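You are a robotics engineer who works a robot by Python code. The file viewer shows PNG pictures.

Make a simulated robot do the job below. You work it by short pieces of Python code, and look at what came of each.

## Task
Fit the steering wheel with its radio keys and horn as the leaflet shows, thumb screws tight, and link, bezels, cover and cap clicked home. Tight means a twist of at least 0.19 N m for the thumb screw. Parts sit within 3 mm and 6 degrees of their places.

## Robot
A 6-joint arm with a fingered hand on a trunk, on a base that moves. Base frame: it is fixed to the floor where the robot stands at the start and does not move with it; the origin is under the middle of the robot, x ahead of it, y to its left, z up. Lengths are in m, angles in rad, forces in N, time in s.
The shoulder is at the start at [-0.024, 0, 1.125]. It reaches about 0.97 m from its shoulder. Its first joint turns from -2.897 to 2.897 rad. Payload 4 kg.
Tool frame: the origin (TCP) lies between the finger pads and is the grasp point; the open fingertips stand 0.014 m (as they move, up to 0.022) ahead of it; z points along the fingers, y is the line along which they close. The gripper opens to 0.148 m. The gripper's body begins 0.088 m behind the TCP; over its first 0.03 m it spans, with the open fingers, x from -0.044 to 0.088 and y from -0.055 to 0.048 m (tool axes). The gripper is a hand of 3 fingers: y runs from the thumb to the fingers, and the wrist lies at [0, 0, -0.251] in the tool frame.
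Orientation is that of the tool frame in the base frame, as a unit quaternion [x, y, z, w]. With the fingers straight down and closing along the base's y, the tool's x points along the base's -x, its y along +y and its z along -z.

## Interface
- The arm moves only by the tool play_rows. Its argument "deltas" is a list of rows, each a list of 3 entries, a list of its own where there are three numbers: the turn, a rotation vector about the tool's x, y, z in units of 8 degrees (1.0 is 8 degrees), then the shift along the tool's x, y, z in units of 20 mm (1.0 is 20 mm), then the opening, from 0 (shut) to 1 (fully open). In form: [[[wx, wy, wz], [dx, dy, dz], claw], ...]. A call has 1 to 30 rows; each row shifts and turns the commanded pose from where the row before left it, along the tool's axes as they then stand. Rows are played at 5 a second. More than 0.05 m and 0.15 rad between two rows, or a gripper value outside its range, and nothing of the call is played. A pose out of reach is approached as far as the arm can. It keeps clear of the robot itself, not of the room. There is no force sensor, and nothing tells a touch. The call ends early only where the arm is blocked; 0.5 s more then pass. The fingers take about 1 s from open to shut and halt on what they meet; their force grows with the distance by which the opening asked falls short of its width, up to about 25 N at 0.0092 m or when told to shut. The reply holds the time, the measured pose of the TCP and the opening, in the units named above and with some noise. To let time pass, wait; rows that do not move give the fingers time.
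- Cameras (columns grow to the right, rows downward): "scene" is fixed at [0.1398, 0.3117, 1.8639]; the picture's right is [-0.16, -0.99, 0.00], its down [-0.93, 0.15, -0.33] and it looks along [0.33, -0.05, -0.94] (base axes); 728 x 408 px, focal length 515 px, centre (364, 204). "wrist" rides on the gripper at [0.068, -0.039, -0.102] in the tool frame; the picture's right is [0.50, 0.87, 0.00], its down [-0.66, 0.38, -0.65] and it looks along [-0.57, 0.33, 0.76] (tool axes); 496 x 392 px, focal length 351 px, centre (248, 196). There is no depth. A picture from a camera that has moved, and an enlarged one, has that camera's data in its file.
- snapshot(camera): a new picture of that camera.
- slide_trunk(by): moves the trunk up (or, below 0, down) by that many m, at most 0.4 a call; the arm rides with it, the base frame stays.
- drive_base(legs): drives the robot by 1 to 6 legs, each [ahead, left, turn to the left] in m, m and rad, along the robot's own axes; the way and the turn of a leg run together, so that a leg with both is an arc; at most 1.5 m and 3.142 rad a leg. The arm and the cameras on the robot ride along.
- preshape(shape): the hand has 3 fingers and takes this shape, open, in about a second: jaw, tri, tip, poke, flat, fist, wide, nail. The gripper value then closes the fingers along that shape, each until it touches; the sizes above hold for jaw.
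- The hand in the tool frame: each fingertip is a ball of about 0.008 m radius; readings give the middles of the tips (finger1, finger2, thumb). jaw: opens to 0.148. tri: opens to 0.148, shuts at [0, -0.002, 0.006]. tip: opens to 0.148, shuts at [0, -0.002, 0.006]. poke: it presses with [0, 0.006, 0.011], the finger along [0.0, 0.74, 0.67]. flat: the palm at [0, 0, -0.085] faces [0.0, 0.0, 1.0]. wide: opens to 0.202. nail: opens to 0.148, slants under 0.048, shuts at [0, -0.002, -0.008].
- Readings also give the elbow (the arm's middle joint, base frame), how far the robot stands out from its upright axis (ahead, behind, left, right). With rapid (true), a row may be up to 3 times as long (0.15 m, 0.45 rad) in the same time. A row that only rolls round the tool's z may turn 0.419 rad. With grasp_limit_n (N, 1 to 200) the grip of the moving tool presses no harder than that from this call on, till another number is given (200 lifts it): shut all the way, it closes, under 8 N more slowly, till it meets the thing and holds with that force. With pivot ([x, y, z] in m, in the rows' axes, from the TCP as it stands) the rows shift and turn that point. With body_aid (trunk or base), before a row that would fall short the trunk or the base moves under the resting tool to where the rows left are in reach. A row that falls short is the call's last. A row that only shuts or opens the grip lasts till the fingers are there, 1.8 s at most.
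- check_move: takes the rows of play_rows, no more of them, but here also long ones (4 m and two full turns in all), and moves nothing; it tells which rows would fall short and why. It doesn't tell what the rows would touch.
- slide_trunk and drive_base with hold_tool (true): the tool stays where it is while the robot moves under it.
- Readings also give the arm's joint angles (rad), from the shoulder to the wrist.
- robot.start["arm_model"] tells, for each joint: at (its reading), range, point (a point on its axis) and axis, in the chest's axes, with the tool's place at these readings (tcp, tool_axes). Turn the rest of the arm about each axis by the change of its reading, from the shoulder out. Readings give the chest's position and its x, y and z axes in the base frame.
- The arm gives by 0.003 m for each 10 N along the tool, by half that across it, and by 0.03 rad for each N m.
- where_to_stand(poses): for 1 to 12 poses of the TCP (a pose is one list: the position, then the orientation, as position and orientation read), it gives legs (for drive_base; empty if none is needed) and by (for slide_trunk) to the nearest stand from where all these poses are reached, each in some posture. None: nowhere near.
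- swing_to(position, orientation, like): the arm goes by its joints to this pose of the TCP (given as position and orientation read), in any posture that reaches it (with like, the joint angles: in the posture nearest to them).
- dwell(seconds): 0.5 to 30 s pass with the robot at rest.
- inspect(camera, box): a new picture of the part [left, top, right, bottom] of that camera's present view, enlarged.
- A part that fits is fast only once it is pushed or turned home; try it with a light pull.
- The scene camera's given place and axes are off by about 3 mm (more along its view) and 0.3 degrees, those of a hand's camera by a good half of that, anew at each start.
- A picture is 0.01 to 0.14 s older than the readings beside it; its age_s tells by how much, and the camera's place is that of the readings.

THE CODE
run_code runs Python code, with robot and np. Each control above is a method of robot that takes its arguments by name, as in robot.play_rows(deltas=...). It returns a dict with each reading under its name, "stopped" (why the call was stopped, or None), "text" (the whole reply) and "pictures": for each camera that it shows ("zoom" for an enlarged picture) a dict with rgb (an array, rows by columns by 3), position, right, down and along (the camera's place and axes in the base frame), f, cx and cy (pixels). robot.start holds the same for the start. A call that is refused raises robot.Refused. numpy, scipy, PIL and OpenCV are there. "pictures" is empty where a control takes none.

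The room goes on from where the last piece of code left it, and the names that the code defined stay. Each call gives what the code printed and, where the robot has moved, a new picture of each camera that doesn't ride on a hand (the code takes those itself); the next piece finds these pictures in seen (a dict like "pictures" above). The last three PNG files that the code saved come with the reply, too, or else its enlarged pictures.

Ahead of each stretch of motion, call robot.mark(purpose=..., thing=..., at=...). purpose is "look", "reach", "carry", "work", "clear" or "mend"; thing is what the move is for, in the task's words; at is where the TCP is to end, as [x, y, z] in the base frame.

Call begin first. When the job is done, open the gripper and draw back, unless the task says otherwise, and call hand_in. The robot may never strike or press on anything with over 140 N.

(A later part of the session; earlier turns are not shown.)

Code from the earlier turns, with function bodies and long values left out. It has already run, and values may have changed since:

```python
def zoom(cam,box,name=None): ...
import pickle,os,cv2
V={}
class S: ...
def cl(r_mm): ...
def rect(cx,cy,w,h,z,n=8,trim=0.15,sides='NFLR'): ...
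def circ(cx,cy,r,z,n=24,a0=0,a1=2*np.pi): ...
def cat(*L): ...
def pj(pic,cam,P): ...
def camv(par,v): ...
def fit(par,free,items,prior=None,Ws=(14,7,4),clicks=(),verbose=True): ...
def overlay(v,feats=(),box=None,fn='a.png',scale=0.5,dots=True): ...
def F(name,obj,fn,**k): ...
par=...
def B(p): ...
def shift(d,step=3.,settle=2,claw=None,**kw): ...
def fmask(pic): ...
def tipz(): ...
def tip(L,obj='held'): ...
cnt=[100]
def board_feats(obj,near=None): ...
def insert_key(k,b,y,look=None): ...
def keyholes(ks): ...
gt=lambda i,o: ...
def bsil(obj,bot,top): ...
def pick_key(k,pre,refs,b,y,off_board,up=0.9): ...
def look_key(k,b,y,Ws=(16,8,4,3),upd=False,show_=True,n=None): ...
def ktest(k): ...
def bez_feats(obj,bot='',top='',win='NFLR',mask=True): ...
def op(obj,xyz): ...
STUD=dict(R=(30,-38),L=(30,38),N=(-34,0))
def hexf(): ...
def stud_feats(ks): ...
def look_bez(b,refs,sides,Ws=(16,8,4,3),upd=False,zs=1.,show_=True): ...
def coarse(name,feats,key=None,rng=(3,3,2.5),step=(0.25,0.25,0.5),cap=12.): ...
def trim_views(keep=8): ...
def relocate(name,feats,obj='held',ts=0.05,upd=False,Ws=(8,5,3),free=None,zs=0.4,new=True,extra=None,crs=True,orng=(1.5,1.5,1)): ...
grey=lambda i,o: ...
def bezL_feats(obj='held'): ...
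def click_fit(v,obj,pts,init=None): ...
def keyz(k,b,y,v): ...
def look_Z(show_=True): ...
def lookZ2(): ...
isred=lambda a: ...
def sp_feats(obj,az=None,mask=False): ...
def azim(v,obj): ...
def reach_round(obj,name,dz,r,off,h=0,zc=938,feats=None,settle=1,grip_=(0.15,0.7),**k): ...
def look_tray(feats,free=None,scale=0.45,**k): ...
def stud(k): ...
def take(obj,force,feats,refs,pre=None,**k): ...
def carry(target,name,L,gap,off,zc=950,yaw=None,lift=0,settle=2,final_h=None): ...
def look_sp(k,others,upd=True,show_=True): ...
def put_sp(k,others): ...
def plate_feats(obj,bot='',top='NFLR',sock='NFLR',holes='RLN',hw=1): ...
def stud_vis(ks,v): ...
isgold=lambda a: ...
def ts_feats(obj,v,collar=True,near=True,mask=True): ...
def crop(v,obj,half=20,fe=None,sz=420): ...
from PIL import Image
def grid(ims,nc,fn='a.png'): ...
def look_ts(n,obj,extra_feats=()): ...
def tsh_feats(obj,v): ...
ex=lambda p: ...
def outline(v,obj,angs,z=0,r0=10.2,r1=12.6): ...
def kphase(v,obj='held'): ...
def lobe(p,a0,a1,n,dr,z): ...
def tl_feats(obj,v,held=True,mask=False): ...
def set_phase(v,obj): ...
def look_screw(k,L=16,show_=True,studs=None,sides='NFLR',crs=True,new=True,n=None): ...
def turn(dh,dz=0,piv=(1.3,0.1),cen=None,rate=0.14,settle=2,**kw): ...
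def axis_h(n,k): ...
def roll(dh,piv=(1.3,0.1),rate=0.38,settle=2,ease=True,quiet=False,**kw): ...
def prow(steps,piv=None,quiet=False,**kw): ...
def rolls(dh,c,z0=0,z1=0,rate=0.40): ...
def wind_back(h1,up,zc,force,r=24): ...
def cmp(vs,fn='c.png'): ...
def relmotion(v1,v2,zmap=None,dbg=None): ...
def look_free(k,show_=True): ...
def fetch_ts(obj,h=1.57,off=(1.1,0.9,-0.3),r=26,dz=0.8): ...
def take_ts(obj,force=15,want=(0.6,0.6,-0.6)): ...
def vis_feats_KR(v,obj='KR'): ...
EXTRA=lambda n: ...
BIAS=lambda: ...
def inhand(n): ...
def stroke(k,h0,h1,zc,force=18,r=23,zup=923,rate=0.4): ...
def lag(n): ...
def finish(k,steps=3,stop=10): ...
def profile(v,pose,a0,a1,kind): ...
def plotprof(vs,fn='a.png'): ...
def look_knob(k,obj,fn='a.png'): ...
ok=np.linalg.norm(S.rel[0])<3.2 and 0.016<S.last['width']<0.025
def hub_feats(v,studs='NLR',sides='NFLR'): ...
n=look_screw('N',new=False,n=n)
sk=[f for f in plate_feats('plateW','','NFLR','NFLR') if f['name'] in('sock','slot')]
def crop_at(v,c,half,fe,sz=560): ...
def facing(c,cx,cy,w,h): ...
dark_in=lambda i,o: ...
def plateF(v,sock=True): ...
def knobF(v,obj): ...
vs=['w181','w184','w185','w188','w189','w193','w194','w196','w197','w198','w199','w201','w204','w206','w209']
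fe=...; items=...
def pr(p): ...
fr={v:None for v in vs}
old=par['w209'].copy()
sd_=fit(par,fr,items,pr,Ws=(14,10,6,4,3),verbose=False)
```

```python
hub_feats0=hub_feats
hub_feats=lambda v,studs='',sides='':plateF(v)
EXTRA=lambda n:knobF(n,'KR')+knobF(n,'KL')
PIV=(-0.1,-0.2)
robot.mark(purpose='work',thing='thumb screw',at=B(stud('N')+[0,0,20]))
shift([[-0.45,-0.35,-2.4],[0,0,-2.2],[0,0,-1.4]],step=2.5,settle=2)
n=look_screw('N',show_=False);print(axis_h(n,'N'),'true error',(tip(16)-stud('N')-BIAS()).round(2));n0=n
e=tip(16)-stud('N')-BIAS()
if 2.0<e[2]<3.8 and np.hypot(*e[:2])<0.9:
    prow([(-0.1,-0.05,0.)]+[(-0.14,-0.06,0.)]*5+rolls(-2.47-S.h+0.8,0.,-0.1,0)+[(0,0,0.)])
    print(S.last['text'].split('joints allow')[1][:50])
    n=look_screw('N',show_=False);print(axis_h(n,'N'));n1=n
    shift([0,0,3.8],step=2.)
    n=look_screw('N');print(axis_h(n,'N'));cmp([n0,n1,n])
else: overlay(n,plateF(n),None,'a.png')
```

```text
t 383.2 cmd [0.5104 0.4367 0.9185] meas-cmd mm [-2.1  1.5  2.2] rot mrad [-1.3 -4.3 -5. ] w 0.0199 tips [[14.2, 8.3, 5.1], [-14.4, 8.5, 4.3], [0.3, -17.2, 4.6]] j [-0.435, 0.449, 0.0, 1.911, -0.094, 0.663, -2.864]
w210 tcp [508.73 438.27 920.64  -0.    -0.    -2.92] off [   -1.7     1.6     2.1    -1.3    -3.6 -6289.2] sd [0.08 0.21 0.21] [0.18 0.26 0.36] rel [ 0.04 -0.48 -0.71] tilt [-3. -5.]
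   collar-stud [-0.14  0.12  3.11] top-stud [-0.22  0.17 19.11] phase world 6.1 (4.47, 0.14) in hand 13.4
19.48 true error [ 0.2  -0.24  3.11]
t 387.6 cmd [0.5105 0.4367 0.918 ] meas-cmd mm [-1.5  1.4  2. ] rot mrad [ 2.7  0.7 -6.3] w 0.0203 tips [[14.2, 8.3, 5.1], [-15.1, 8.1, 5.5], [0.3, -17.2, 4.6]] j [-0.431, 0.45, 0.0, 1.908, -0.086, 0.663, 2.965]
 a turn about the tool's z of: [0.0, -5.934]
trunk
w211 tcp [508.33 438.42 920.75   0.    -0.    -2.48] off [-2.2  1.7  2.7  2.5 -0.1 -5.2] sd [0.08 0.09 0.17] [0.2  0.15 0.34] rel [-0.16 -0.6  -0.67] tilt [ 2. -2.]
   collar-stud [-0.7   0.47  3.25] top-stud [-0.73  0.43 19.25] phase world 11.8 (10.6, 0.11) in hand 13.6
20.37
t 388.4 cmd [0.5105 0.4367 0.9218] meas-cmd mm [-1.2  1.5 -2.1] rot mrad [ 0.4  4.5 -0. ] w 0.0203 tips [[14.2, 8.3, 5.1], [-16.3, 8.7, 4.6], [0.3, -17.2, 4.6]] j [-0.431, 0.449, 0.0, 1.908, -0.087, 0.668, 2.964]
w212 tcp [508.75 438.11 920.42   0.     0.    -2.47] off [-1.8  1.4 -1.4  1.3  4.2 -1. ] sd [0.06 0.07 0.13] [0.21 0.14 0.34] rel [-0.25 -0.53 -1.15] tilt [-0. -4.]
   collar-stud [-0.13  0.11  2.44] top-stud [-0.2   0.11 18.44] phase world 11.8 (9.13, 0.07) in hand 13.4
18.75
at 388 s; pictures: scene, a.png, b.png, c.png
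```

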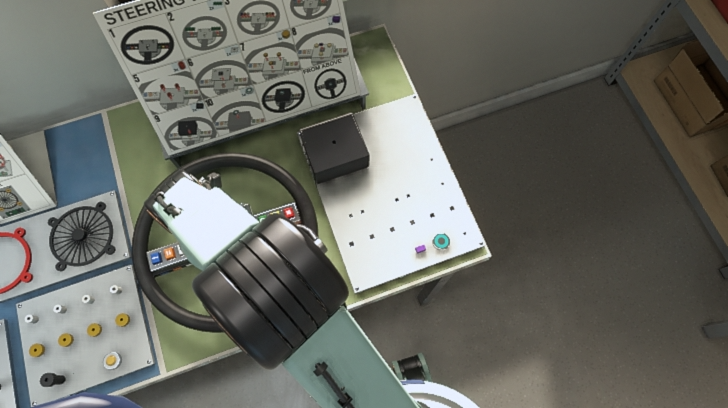

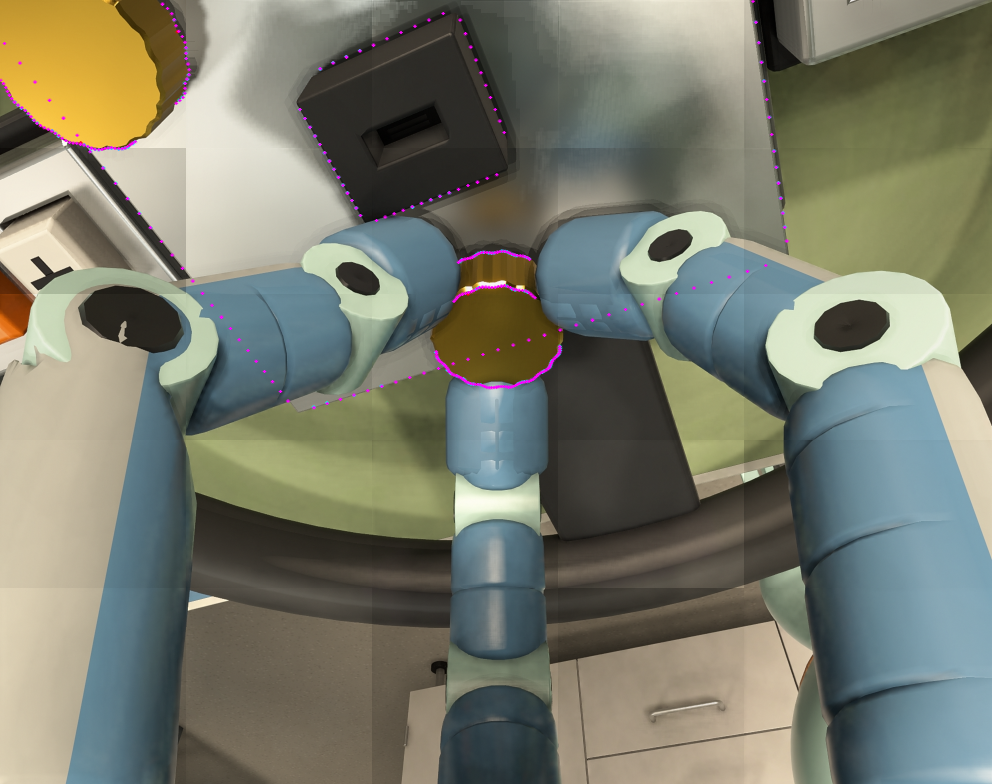

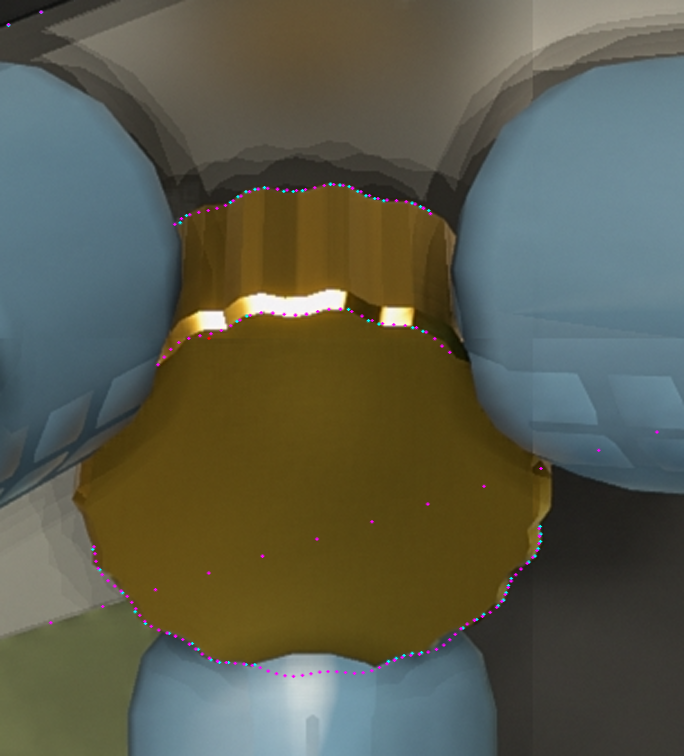

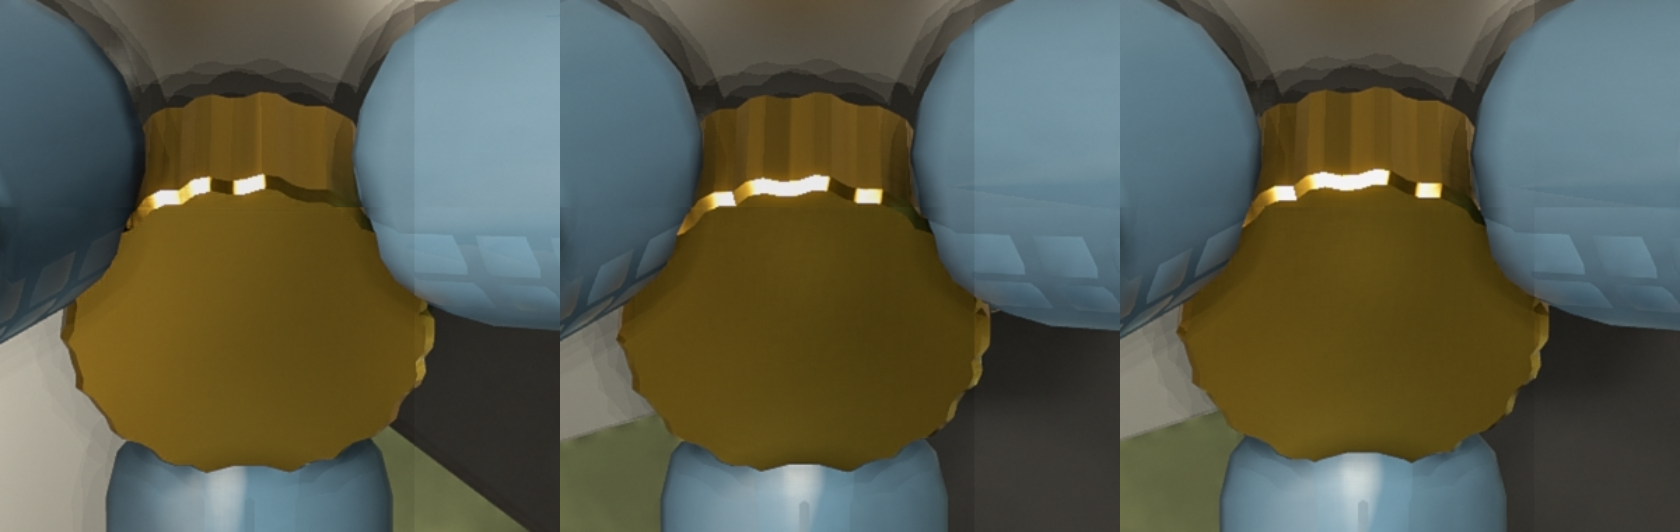

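```python
def stroke(k,h0,h1,zc,force=12,r=22.5,zup=926,dz=0.):
    wind_back(h0,zup-S.p[2]*1000,zc,force,r=r);S.zrel=(-1.0,tipz())
    a=look_screw(k,show_=False)
    if not 0.016<S.last['width']<0.025 or np.abs(S.rel[0]).max()>3.5: print('bad grip');return a,a,99
    prow(rolls(h1-S.h,0.,-dz/2,-dz/2)+[(0,0,0.)])
    b=look_screw(k,show_=False);d=(inhand(b)-inhand(a)+10)%20-10
    print('== heights',axis_h(a,k),axis_h(b,k),'slip deg',round(d,1));return a,b,d
out=[]
for zc,dz in((918.6,0.4),(918.1,0.2)):
    a,b,d=stroke('N',2.42,-2.47,zc,dz=dz);out+=[a,b]
    if abs(d)>4.5 or S.last['stopped']: break
grid([cv2.resize(V[v]['rgb'][440:820,820:1220],None,fx=1.2,fy=1.2) for v in out[0::2]+out[1::2]],len(out)//2);n=b
overlay(a,plateF(a),None,'b.png',scale=0.5)
```

```text
t 393.6 cmd [0.5103 0.4369 0.9186] meas-cmd mm [-1.2  2.4  1.4] rot mrad [ 3.1  3.2 -6.1] w 0.0209 tips [[15.0, 8.3, 4.7], [-14.8, 9.7, 5.7], [0.0, -17.2, 5.0]] j [-0.433, 0.45, 0.0, 1.909, -0.086, 0.665, -1.922]
w213 tcp [508.5  439.03 919.44   0.     0.     2.41] off [-1.8  2.2  0.8  1.7  3.8 -7.1] sd [0.07 0.1  0.13] [0.15 0.21 0.32] rel [-0.26 -0.05 -0.26] tilt [1. 7.]
   collar-stud [-0.2   0.35  2.36] top-stud [-0.09  0.33 18.36] phase world 9.8 (8.83, 0.13) in hand 11.5
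t 396.8 cmd [0.5105 0.4367 0.9182] meas-cmd mm [-1.3  2.   1.8] rot mrad [ 1.7 -1.  -6.3] w 0.0199 tips [[14.2, 7.5, 6.2], [-14.8, 9.7, 5.7], [0.0, -17.2, 5.0]] j [-0.431, 0.449, 0.0, 1.911, -0.086, 0.661, 2.965]
w214 tcp [507.7  439.06 919.5    0.     0.    -2.48] off [-2.8  2.3  1.3  3.4  0.2 -5.1] sd [0.08 0.1  0.18] [0.2  0.18 0.36] rel [-0.6  -0.12 -0.73] tilt [ 1. -2.]
   collar-stud [-0.69  0.97  1.95] top-stud [-0.72  0.96 17.95] phase world 10.2 (10.72, 0.14) in hand 12.0
== heights 18.77 19.34 slip deg 0.5
t 401.7 cmd [0.5103 0.4369 0.9181] meas-cmd mm [-1.1  1.7  2.5] rot mrad [-0.6  1.9 -1.6] w 0.0191 tips [[13.9, 8.4, 4.6], [-16.5, 9.4, 6.3], [0.3, -17.0, 5.7]] j [-0.433, 0.449, 0.0, 1.911, -0.087, 0.665, -1.927]
w215 tcp [508.26 438.28 920.52  -0.     0.     2.42] off [-2.   1.4  2.4 -0.3  1.2 -2.6] sd [0.07 0.1  0.15] [0.13 0.24 0.35] rel [-0.04 -0.57 -1.38] tilt [-8. -0.]
   collar-stud [-0.14 -0.01  2.32] top-stud [-0.14  0.12 18.32] phase world 8.3 (9.8, 0.17) in hand 9.8
t 405.1 cmd [0.5105 0.4367 0.9179] meas-cmd mm [-0.4  1.8  1.5] rot mrad [-1.7  1.  -3.8] w 0.0196 tips [[13.9, 8.4, 4.6], [-15.9, 8.0, 5.7], [0.3, -17.0, 5.7]] j [-0.433, 0.452, 0.0, 1.906, -0.093, 0.668, 2.972]
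w216 tcp [508.69 438.55 918.73  -0.     0.    -2.48] off [-1.8  1.8  0.8 -1.1  4.  -5.3] sd [0.08 0.08 0.16] [0.21 0.16 0.35] rel [-0.44 -0.68 -0.97] tilt [-5. -6.]
   collar-stud [-0.11  0.72  0.93] top-stud [-0.2   0.79 16.93] phase world 10.8 (9.19, 0.18) in hand 12.7
== heights 18.44 17.58 slip deg 2.9
at 405 s; pictures: scene, a.png, b.png
```

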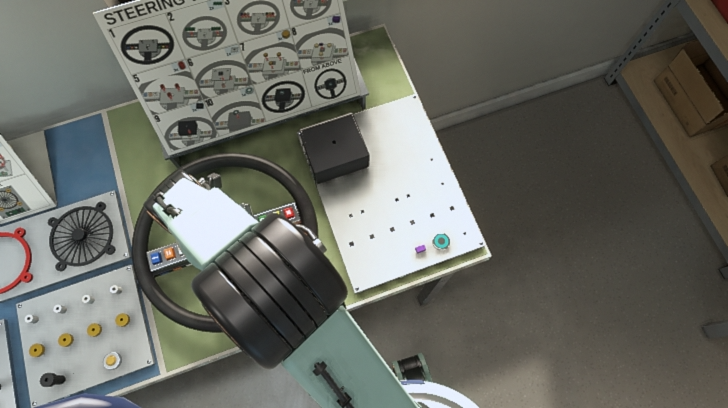

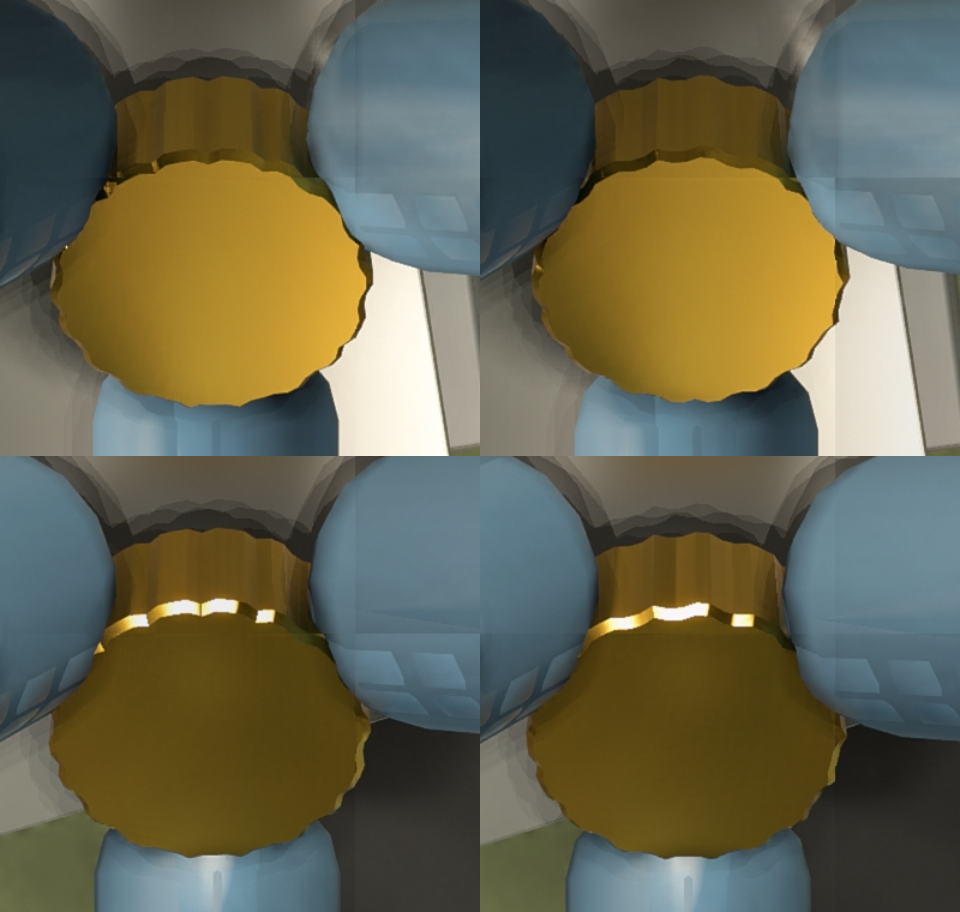

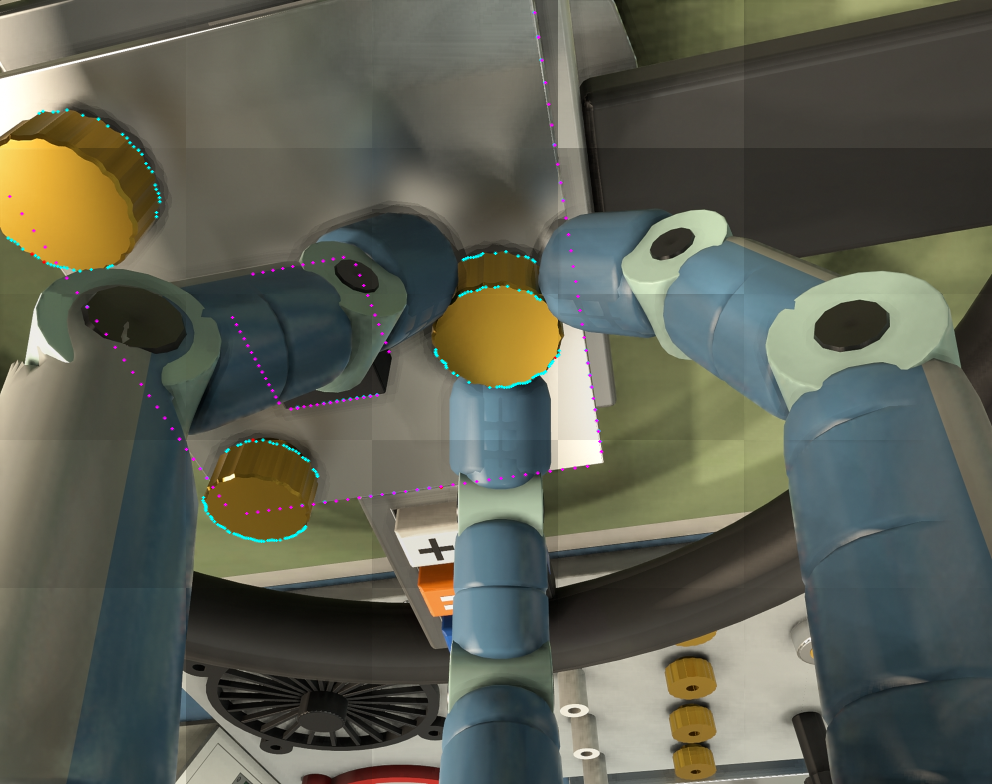

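```python
out=[]
for zc,dz in((917.8,0.),(917.6,0.)):
    a,b,d=stroke('N',2.42,-2.47,zc,dz=dz);out+=[a,b]
    if abs(d)>4.5 or S.last['stopped']: break
grid([cv2.resize(V[v]['rgb'][440:820,820:1220],None,fx=1.2,fy=1.2) for v in out[0::2]+out[1::2]],len(out)//2);n=b
plotprof(out,'b.png')
```

```text
t 410.2 cmd [0.5103 0.4369 0.9178] meas-cmd mm [-1.5  2.4  0.3] rot mrad [ 3.8  1.3 -1.6] w 0.0202 tips [[14.6, 8.2, 5.4], [-15.0, 9.0, 5.1], [0.1, -18.1, 6.2]] j [-0.433, 0.45, 0.0, 1.913, -0.086, 0.658, -1.925]
w217 tcp [508.29 439.4  918.46   0.     0.     2.42] off [-2.   2.5  0.7  3.4  0.2 -1.8] sd [0.09 0.11 0.17] [0.14 0.22 0.33] rel [-0.66 -0.11 -0.55] tilt [-1.  2.]
   collar-stud [0.02 0.47 1.09] top-stud [ 0.05  0.48 17.09] phase world 10.7 (10.07, 0.14) in hand 12.1
t 413.4 cmd [0.5105 0.4367 0.9178] meas-cmd mm [-1.4  1.5  1.5] rot mrad [ 5.1 -3.1 -3.8] w 0.0197 tips [[14.3, 6.9, 5.3], [-15.8, 7.5, 6.4], [-1.0, -16.9, 6.4]] j [-0.431, 0.452, 0.0, 1.911, -0.087, 0.658, 2.965]
w218 tcp [508.88 438.96 918.43   0.    -0.    -2.47] off [-1.7  2.2  0.6  4.2 -0.7 -4. ] sd [0.09 0.1  0.17] [0.2  0.17 0.34] rel [ 0.12 -0.86 -0.87] tilt [ 1. -5.]
   collar-stud [-0.48  1.    0.74] top-stud [-0.56  0.99 16.74] phase world 7.8 (6.78, 0.12) in hand 9.5
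== heights 17.74 17.93 slip deg -2.6
t 418.3 cmd [0.5103 0.4369 0.9176] meas-cmd mm [-0.8  0.4  2. ] rot mrad [3.8 1.3 0.1] w 0.0188 tips [[14.6, 9.2, 6.1], [-15.4, 9.8, 5.2], [0.3, -16.5, 5.2]] j [-0.431, 0.45, 0.0, 1.909, -0.086, 0.66, -1.929]
w219 tcp [509.12 438.74 919.5    0.     0.     2.42] off [-1.2  1.9  1.9  4.3  0.4 -2.3] sd [0.07 0.1  0.15] [0.13 0.21 0.33] rel [ 0.12  0.52 -1.37] tilt [-5. -2.]
   collar-stud [-0.09 -0.21  1.31] top-stud [-0.13 -0.13 17.31] phase world 4.4 (6.49, 0.16) in hand 5.9
t 421.5 cmd [0.5105 0.4367 0.9176] meas-cmd mm [-1.8  0.4  2.2] rot mrad [ 4.5 -0.4 -3.8] w 0.0182 tips [[13.5, 8.9, 5.3], [-15.8, 7.9, 5.8], [0.3, -16.5, 5.2]] j [-0.431, 0.449, 0.0, 1.913, -0.084, 0.656, 2.964]
w220 tcp [507.94 439.07 919.38   0.    -0.    -2.47] off [-2.6  2.4  1.8  4.5 -0.1 -3.5] sd [0.08 0.1  0.2 ] [0.21 0.15 0.36] rel [-0.61  0.05 -1.33] tilt [  5. -10.]
   collar-stud [-0.21  0.93  1.23] top-stud [-0.37  0.85 17.23] phase world 3.5 (4.76, 0.09) in hand 5.2
== heights 17.1 18.13 slip deg -0.7
at 422 s; pictures: scene, a.png, b.png
```

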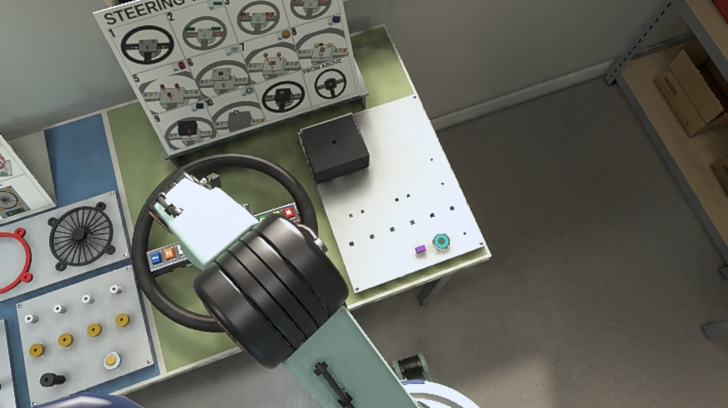

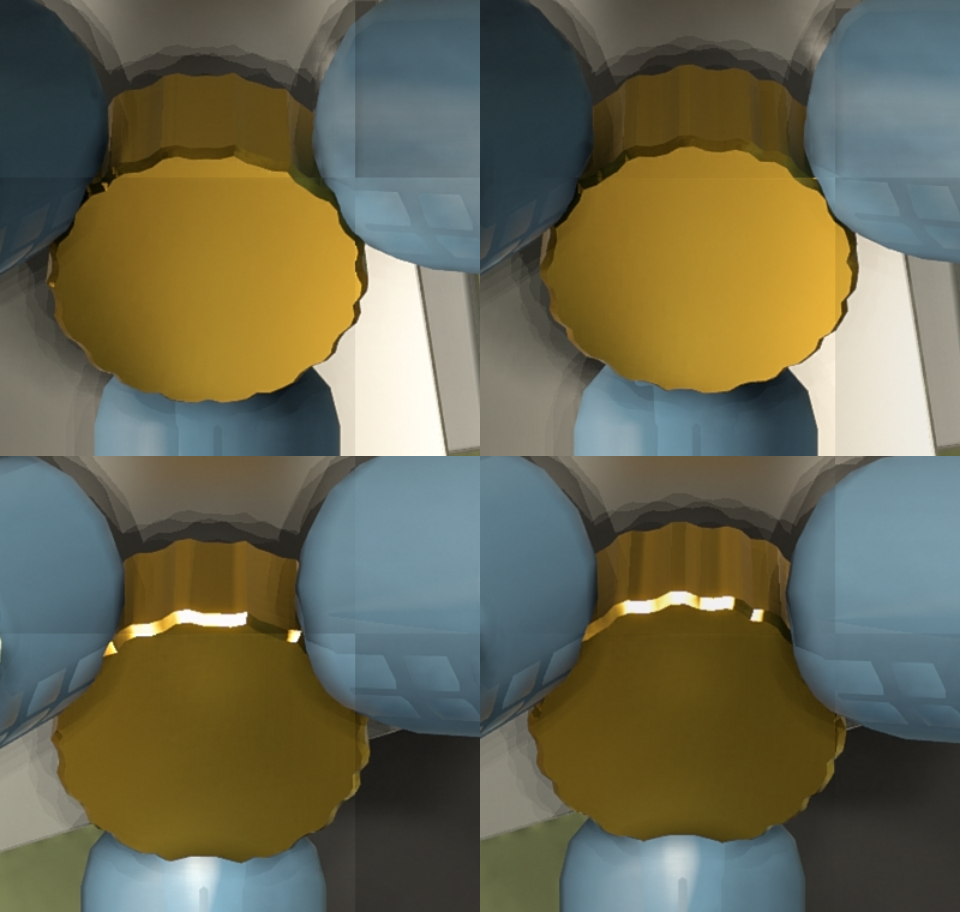

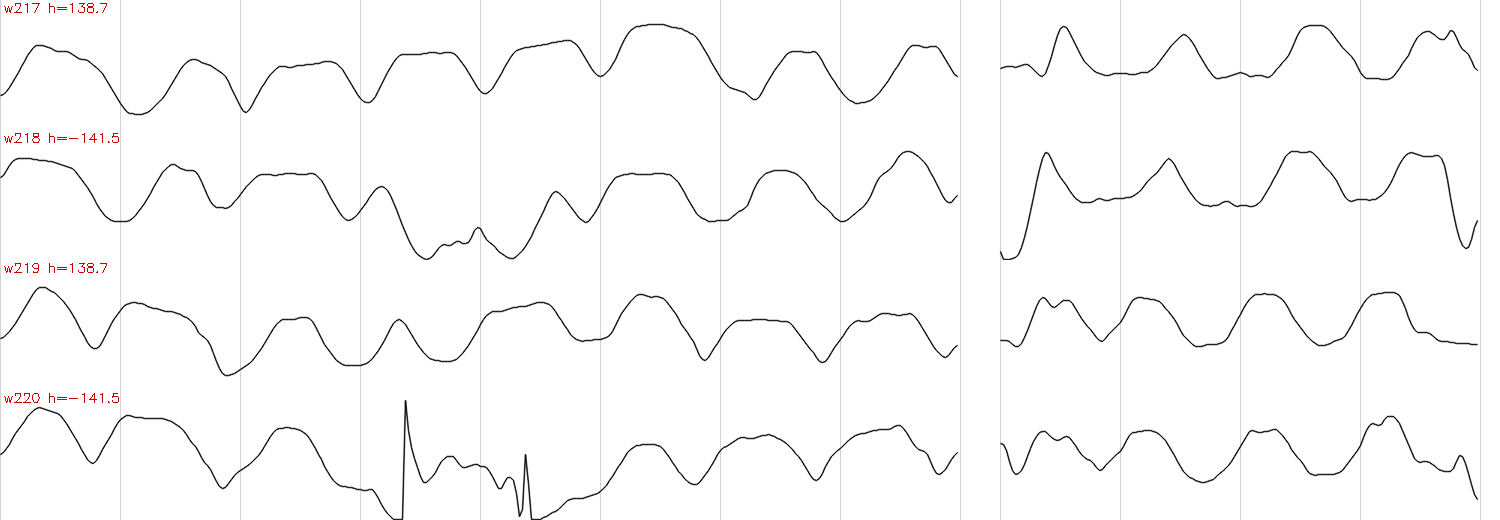

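```python
wind_back(-0.33,926-S.p[2]*1000,917.6,15,r=22.5)
a=look_screw('N',show_=False)
prow([(-0.135,0,0.)]+[(-0.25,0,0.)]*4+[(-0.14,0,0.),(-0.1,0,0.),(-0.075,0,0.),(0,0,0.)])
b=look_screw('N',show_=False);print('h',S.h,'lag',lag(b),axis_h(a,'N'),axis_h(b,'N'))
plotprof([a,b],'b.png');cmp([a,b],'a.png');n=b
```

```text
t 425.1 cmd [0.5107 0.4371 0.9176] meas-cmd mm [-1.2  2.5  1.9] rot mrad [-1.   1.7  1.9] w 0.0192 tips [[14.8, 9.0, 6.2], [-14.9, 9.0, 5.0], [0.0, -17.9, 6.1]] j [-0.435, 0.454, 0.0, 1.906, -0.094, 0.665, 0.829]
w221 tcp [510.19 437.96 919.03  -0.     0.    -0.33] off [-0.5  0.9  1.4 -1.7  0.8 -0. ] sd [0.07 0.1  0.16] [0.13 0.23 0.36] rel [-1.45  0.05 -1.7 ] tilt [10.  1.]
   collar-stud [0.   0.08 0.5 ] top-stud [ 0.02 -0.09 16.5 ] phase world 6.1 (3.88, 0.15) in hand 5.0
t 427.1 cmd [0.5107 0.4368 0.9176] meas-cmd mm [-2.1  1.8  0.3] rot mrad [3.1 5.5 5.2] w 0.0185 tips [[14.9, 6.3, 4.4], [-12.1, 11.4, 5.3], [0.0, -17.0, 5.4]] j [-0.431, 0.454, 0.0, 1.908, -0.08, 0.665, 2.262]
w222 tcp [508.45 438.89 918.69   0.     0.    -1.78] off [-2.2  2.1  1.1  3.1  4.2  4.2] sd [0.08 0.1  0.14] [0.21 0.15 0.34] rel [-0.68  0.67 -1.27] tilt [ 4. -6.]
   collar-stud [0.53 0.93 0.6 ] top-stud [ 0.43  0.86 16.6 ] phase world 3.7 (2.88, 0.16) in hand 5.5
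h -1.7800000000000005 lag (np.float64(4.2), np.float64(5.1)) 16.63 15.68
at 427 s; pictures: scene, b.png, a.png
```

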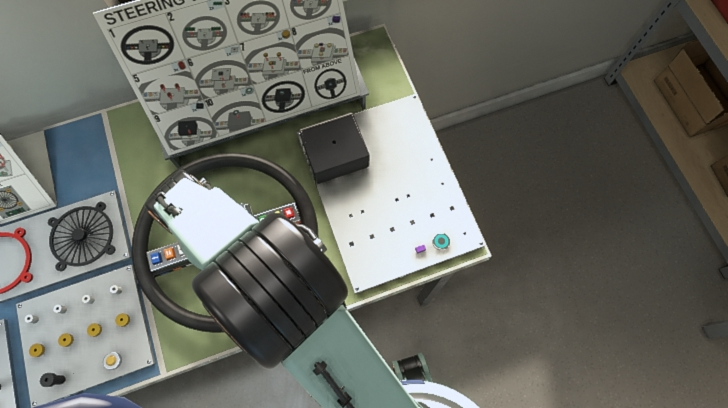

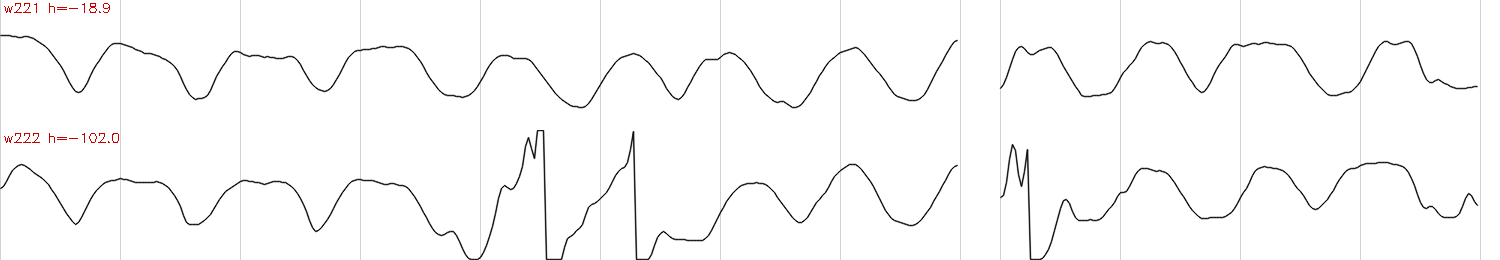

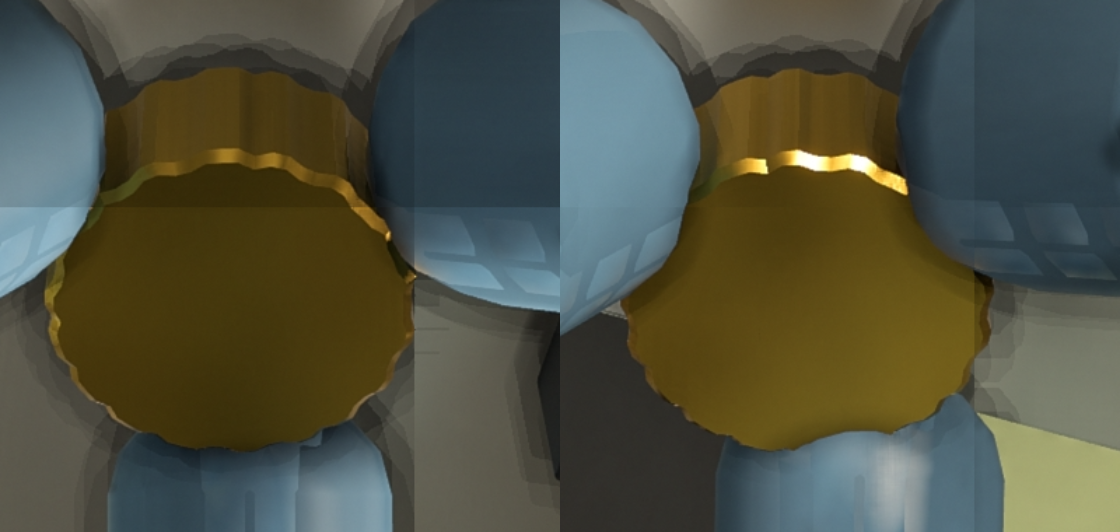

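```python
z=S.p[2]*1000;c=cl(22.3)
prow([(0,0,c)]+rolls(0.24-S.h,c,926-z,-7)+[(0,914.5-919,c)],quiet=True)
prow([(0,0,0.)],grasp_limit_n=200)
S.rel=(np.array([0,0,1.]),S.rel[1]);S.zrel=(1.,tipz())
a=look_screw('N',show_=False);out=[a];print('lag',lag(a))
if 0.016<S.last['width']<0.025:
  for seq in([(-0.08,0,0.)]*4+[(-0.04,0,0.)]*2,[(-0.04,0,0.)]*2+[(-0.03,0,0.)]*3):
    prow(seq+[(0,0,0.)])
    b=look_screw('N',show_=False);out.append(b);print('== h',round(S.h,2),'lag',lag(b))
    if min(lag(b))>10: break
n=out[-1];plotprof(out);cmp(out,'b.png');overlay(n,[],None,'c.png',scale=0.5)
```

```text
t 431.0 cmd [0.5105 0.4372 0.9145] meas-cmd mm [-1.9  1.8  0.9] rot mrad [ 0.1 -2.8 -0.5] w 0.0192 tips [[13.5, 8.5, 5.8], [-13.6, 8.6, 4.7], [-0.2, -16.3, 4.7]] j [-0.435, 0.459, 0.0, 1.913, -0.094, 0.651, 0.26]
w223 tcp [508.63 439.22 915.63  -0.    -0.     0.24] off [-1.9  2.1  1.1 -0.1 -2.6 -1.7] sd [0.18 0.07 0.17] [0.24 0.17 0.34] rel [0.46 0.04 1.32] tilt [0. 1.]
   collar-stud [0.24 0.8  0.12] top-stud [ 0.25  0.8  16.12] phase world 1.1 (19.68, 0.14) in hand 7.4
lag (np.float64(-1.7), np.float64(-0.3))
t 432.9 cmd [0.5106 0.4371 0.9145] meas-cmd mm [-1.8  1.8  1.3] rot mrad [-0.7  4.4  5.9] w 0.0192 tips [[16.8, 5.5, 5.0], [-11.6, 10.8, 5.0], [-0.2, -16.3, 4.7]] j [-0.433, 0.459, 0.0, 1.911, -0.091, 0.656, 0.651]
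w224 tcp [508.19 436.85 914.94   0.     0.    -0.15] off [-2.4 -0.3  0.4  0.1  3.7  5.8] sd [0.13 0.14 0.21] [0.18 0.24 0.37] rel [0.56 1.22 1.29] tilt [3. 1.]
   collar-stud [ 0.11 -0.54 -0.59] top-stud [ 0.13 -0.59 15.41] phase world 16.2 (15.14, 0.15) in hand 5.0
== h -0.16 lag (np.float64(5.8), np.float64(5.6))
t 434.6 cmd [0.5107 0.4371 0.9145] meas-cmd mm [-1.2  2.4  0.2] rot mrad [ 0.7  2.7 13.2] w 0.0191 tips [[13.6, 7.9, 4.4], [-13.0, 10.5, 4.7], [-0.2, -16.3, 4.7]] j [-0.433, 0.461, 0.0, 1.908, -0.089, 0.658, 0.812]
w225 tcp [508.93 438.2  915.05   0.     0.    -0.32] off [-1.7  1.1  0.5  0.5  2.8 13.6] sd [0.07 0.11 0.16] [0.14 0.24 0.34] rel [ 0.1  -0.22  1.15] tilt [0. 2.]
   collar-stud [ 0.11 -0.6  -0.63] top-stud [ 0.14 -0.61 15.37] phase world 8.3 (7.55, 0.15) in hand 6.4
== h -0.33 lag (np.float64(13.6), np.float64(14.5))
at 435 s; pictures: scene, a.png, b.png, c.png
```

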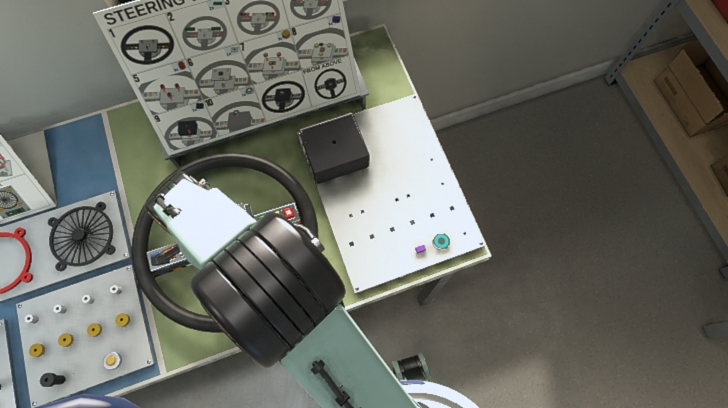

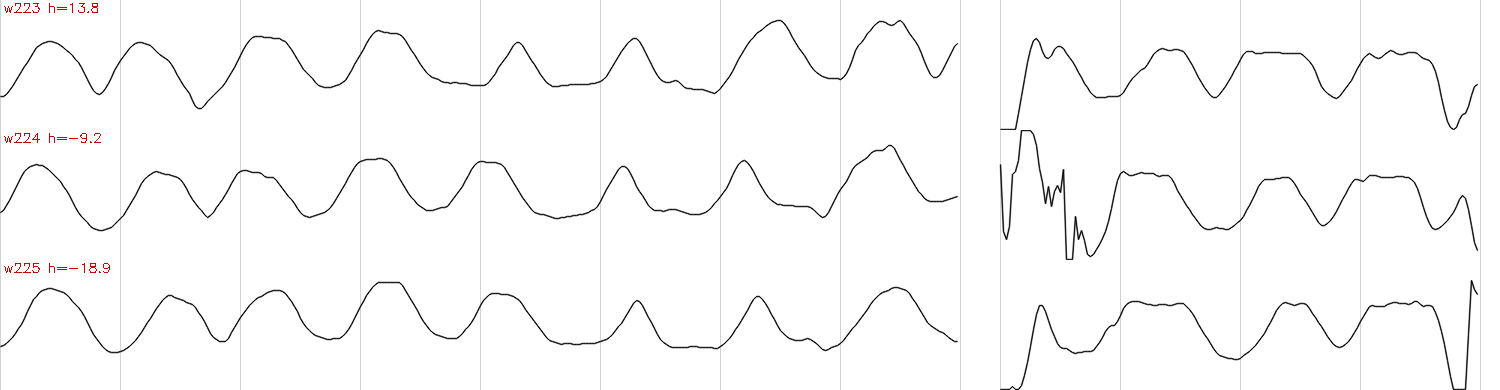

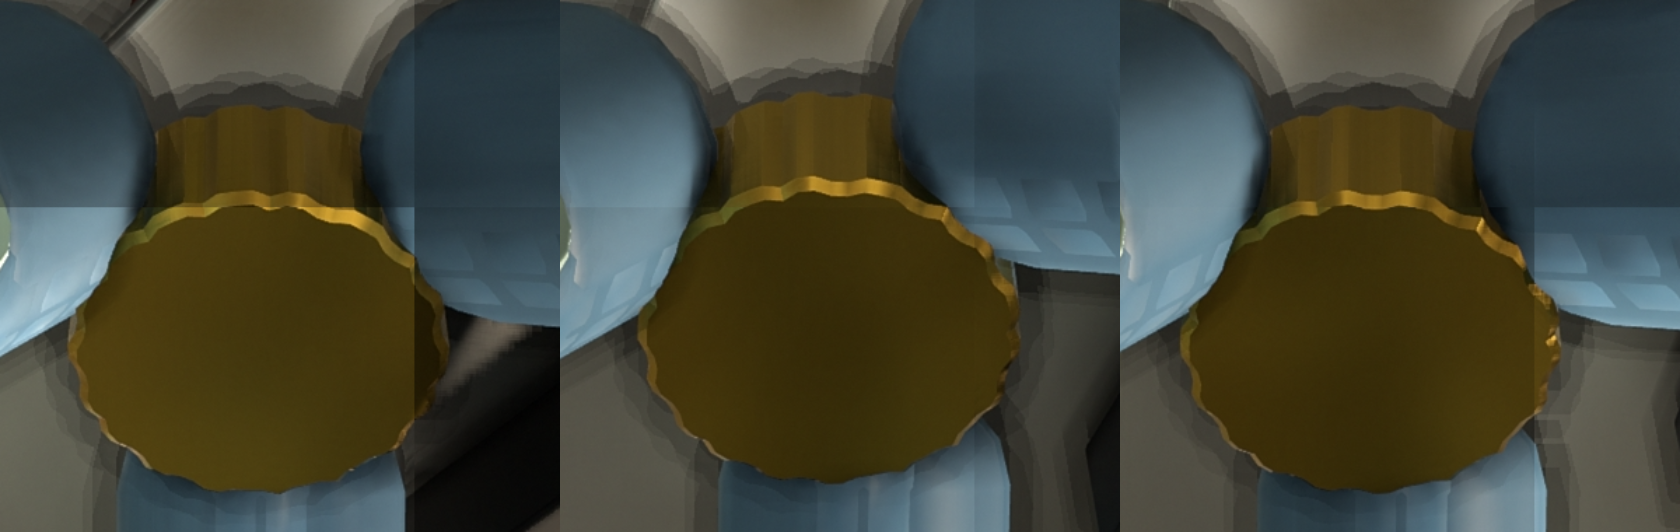

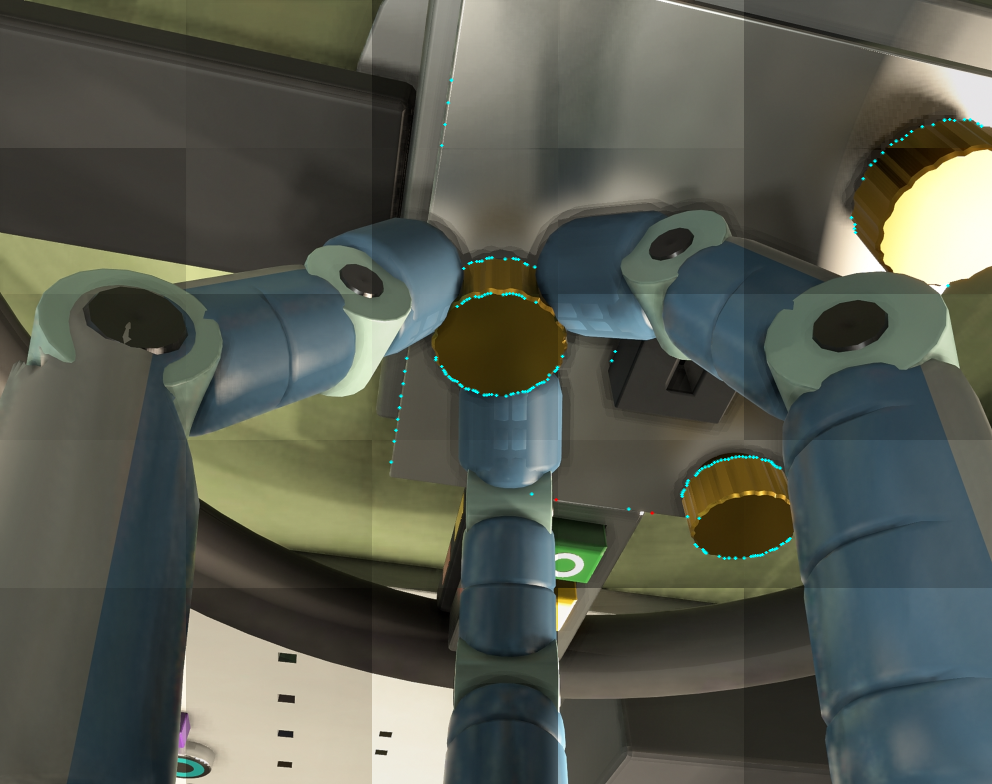

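```python
robot.mark(purpose='clear',thing='thumb screw',at=B(stud('N')+[0,0,15]))
b=n
prow([(0,0,cl(22.3)),(0,0,cl(22.3))])
c=look_screw('N',show_=False);print('lag',lag(c),relmotion(b,c),axis_h(c,'N'))
par['KN']=np.r_[stud('N')+[0,0,16.25],0,0,V[c]['held'][5]]
par['link']=np.array([397.5,78.5,843,0,0,0.]);par['cap']=np.array([396.3,32.8,842.5,0,0,0.])
for o,col in(('link','purple'),('cap',None)):
  L=[]
  for v in V:
    if v not in par and v!='s0': continue
    c_=camv(par,v);q=pj(V[v],c_,par[o][None,:3])[0];H,W=V[v]['rgb'].shape[:2];d=(par[o][:3]-c_[0])@c_[1][:,2]
    if 60<q[0]<W-60 and 60<q[1]<H-60 and 0<d and (d<330 or v=='s0') and (v=='s0' or fmask(V[v])[int(q[1]/4),int(q[0]/4)]==0): L.append((v,round(d)))
  print(o,L)
  globals()['LV' if o=='link' else 'CV']=L
grid([crop_at(v,par['link'][:3]-[0,0,4],18,[],400) for v,_ in LV[:12]],4,'a.png')
grid([crop_at(v,par['cap'][:3]-[0,0,4],26,[],400) for v,_ in CV[:12]],4,'b.png')
z=zoom('scene',[303,28,343,62]);Image.fromarray(z['rgb']).resize((1456,816)).save('c.png')
```

```text
t 435.9 cmd [0.5107 0.4371 0.9145] meas-cmd mm [-1.5  2.3  1.2] rot mrad [-1.   1.7 -2.4] w 0.0291 tips [[18.8, 10.9, 4.8], [-18.6, 11.7, 6.1], [-0.1, -20.6, 5.2]] j [-0.433, 0.459, 0.0, 1.908, -0.089, 0.658, 0.827]
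w226 tcp [509.51 438.08 916.12   0.     0.    -0.33] off [-1.1  1.   1.6  0.   1.5 -2.3] sd [0.07 0.11 0.16] [0.14 0.24 0.35] rel [-0.67  0.11  0.68] tilt [5. 2.]
   collar-stud [ 0.08 -0.08 -0.02] top-stud [ 0.11 -0.17 15.98] phase world 7.6 (7.04, 0.15) in hand 6.7
lag (np.float64(-2.3), np.float64(-1.5)) (array([  0.72,  -0.15,   0.94,  -0.08,  -5.31, -15.64]), 51, 0.65) 16.23
link [('s0', 1048), ('k2', 99), ('w115', 328), ('w116', 147), ('k10', 191), ('w122', 191), ('z1', 225), ('z2', 224), ('w129', 329), ('w130', 330), ('w143', 176), ('w147', 209), ('w150', 155), ('w207', 166)]
cap [('s0', 1053), ('k7', 115), ('w107', 112), ('k8', 190), ('w111', 192), ('k9', 163), ('w116', 163), ('k10', 207), ('w122', 207), ('z1', 243), ('z2', 241), ('w143', 202), ('w147', 235), ('w150', 181), ('w207', 151), ('w208', 149)]
at 436 s; pictures: scene, a.png, b.png, c.png
```

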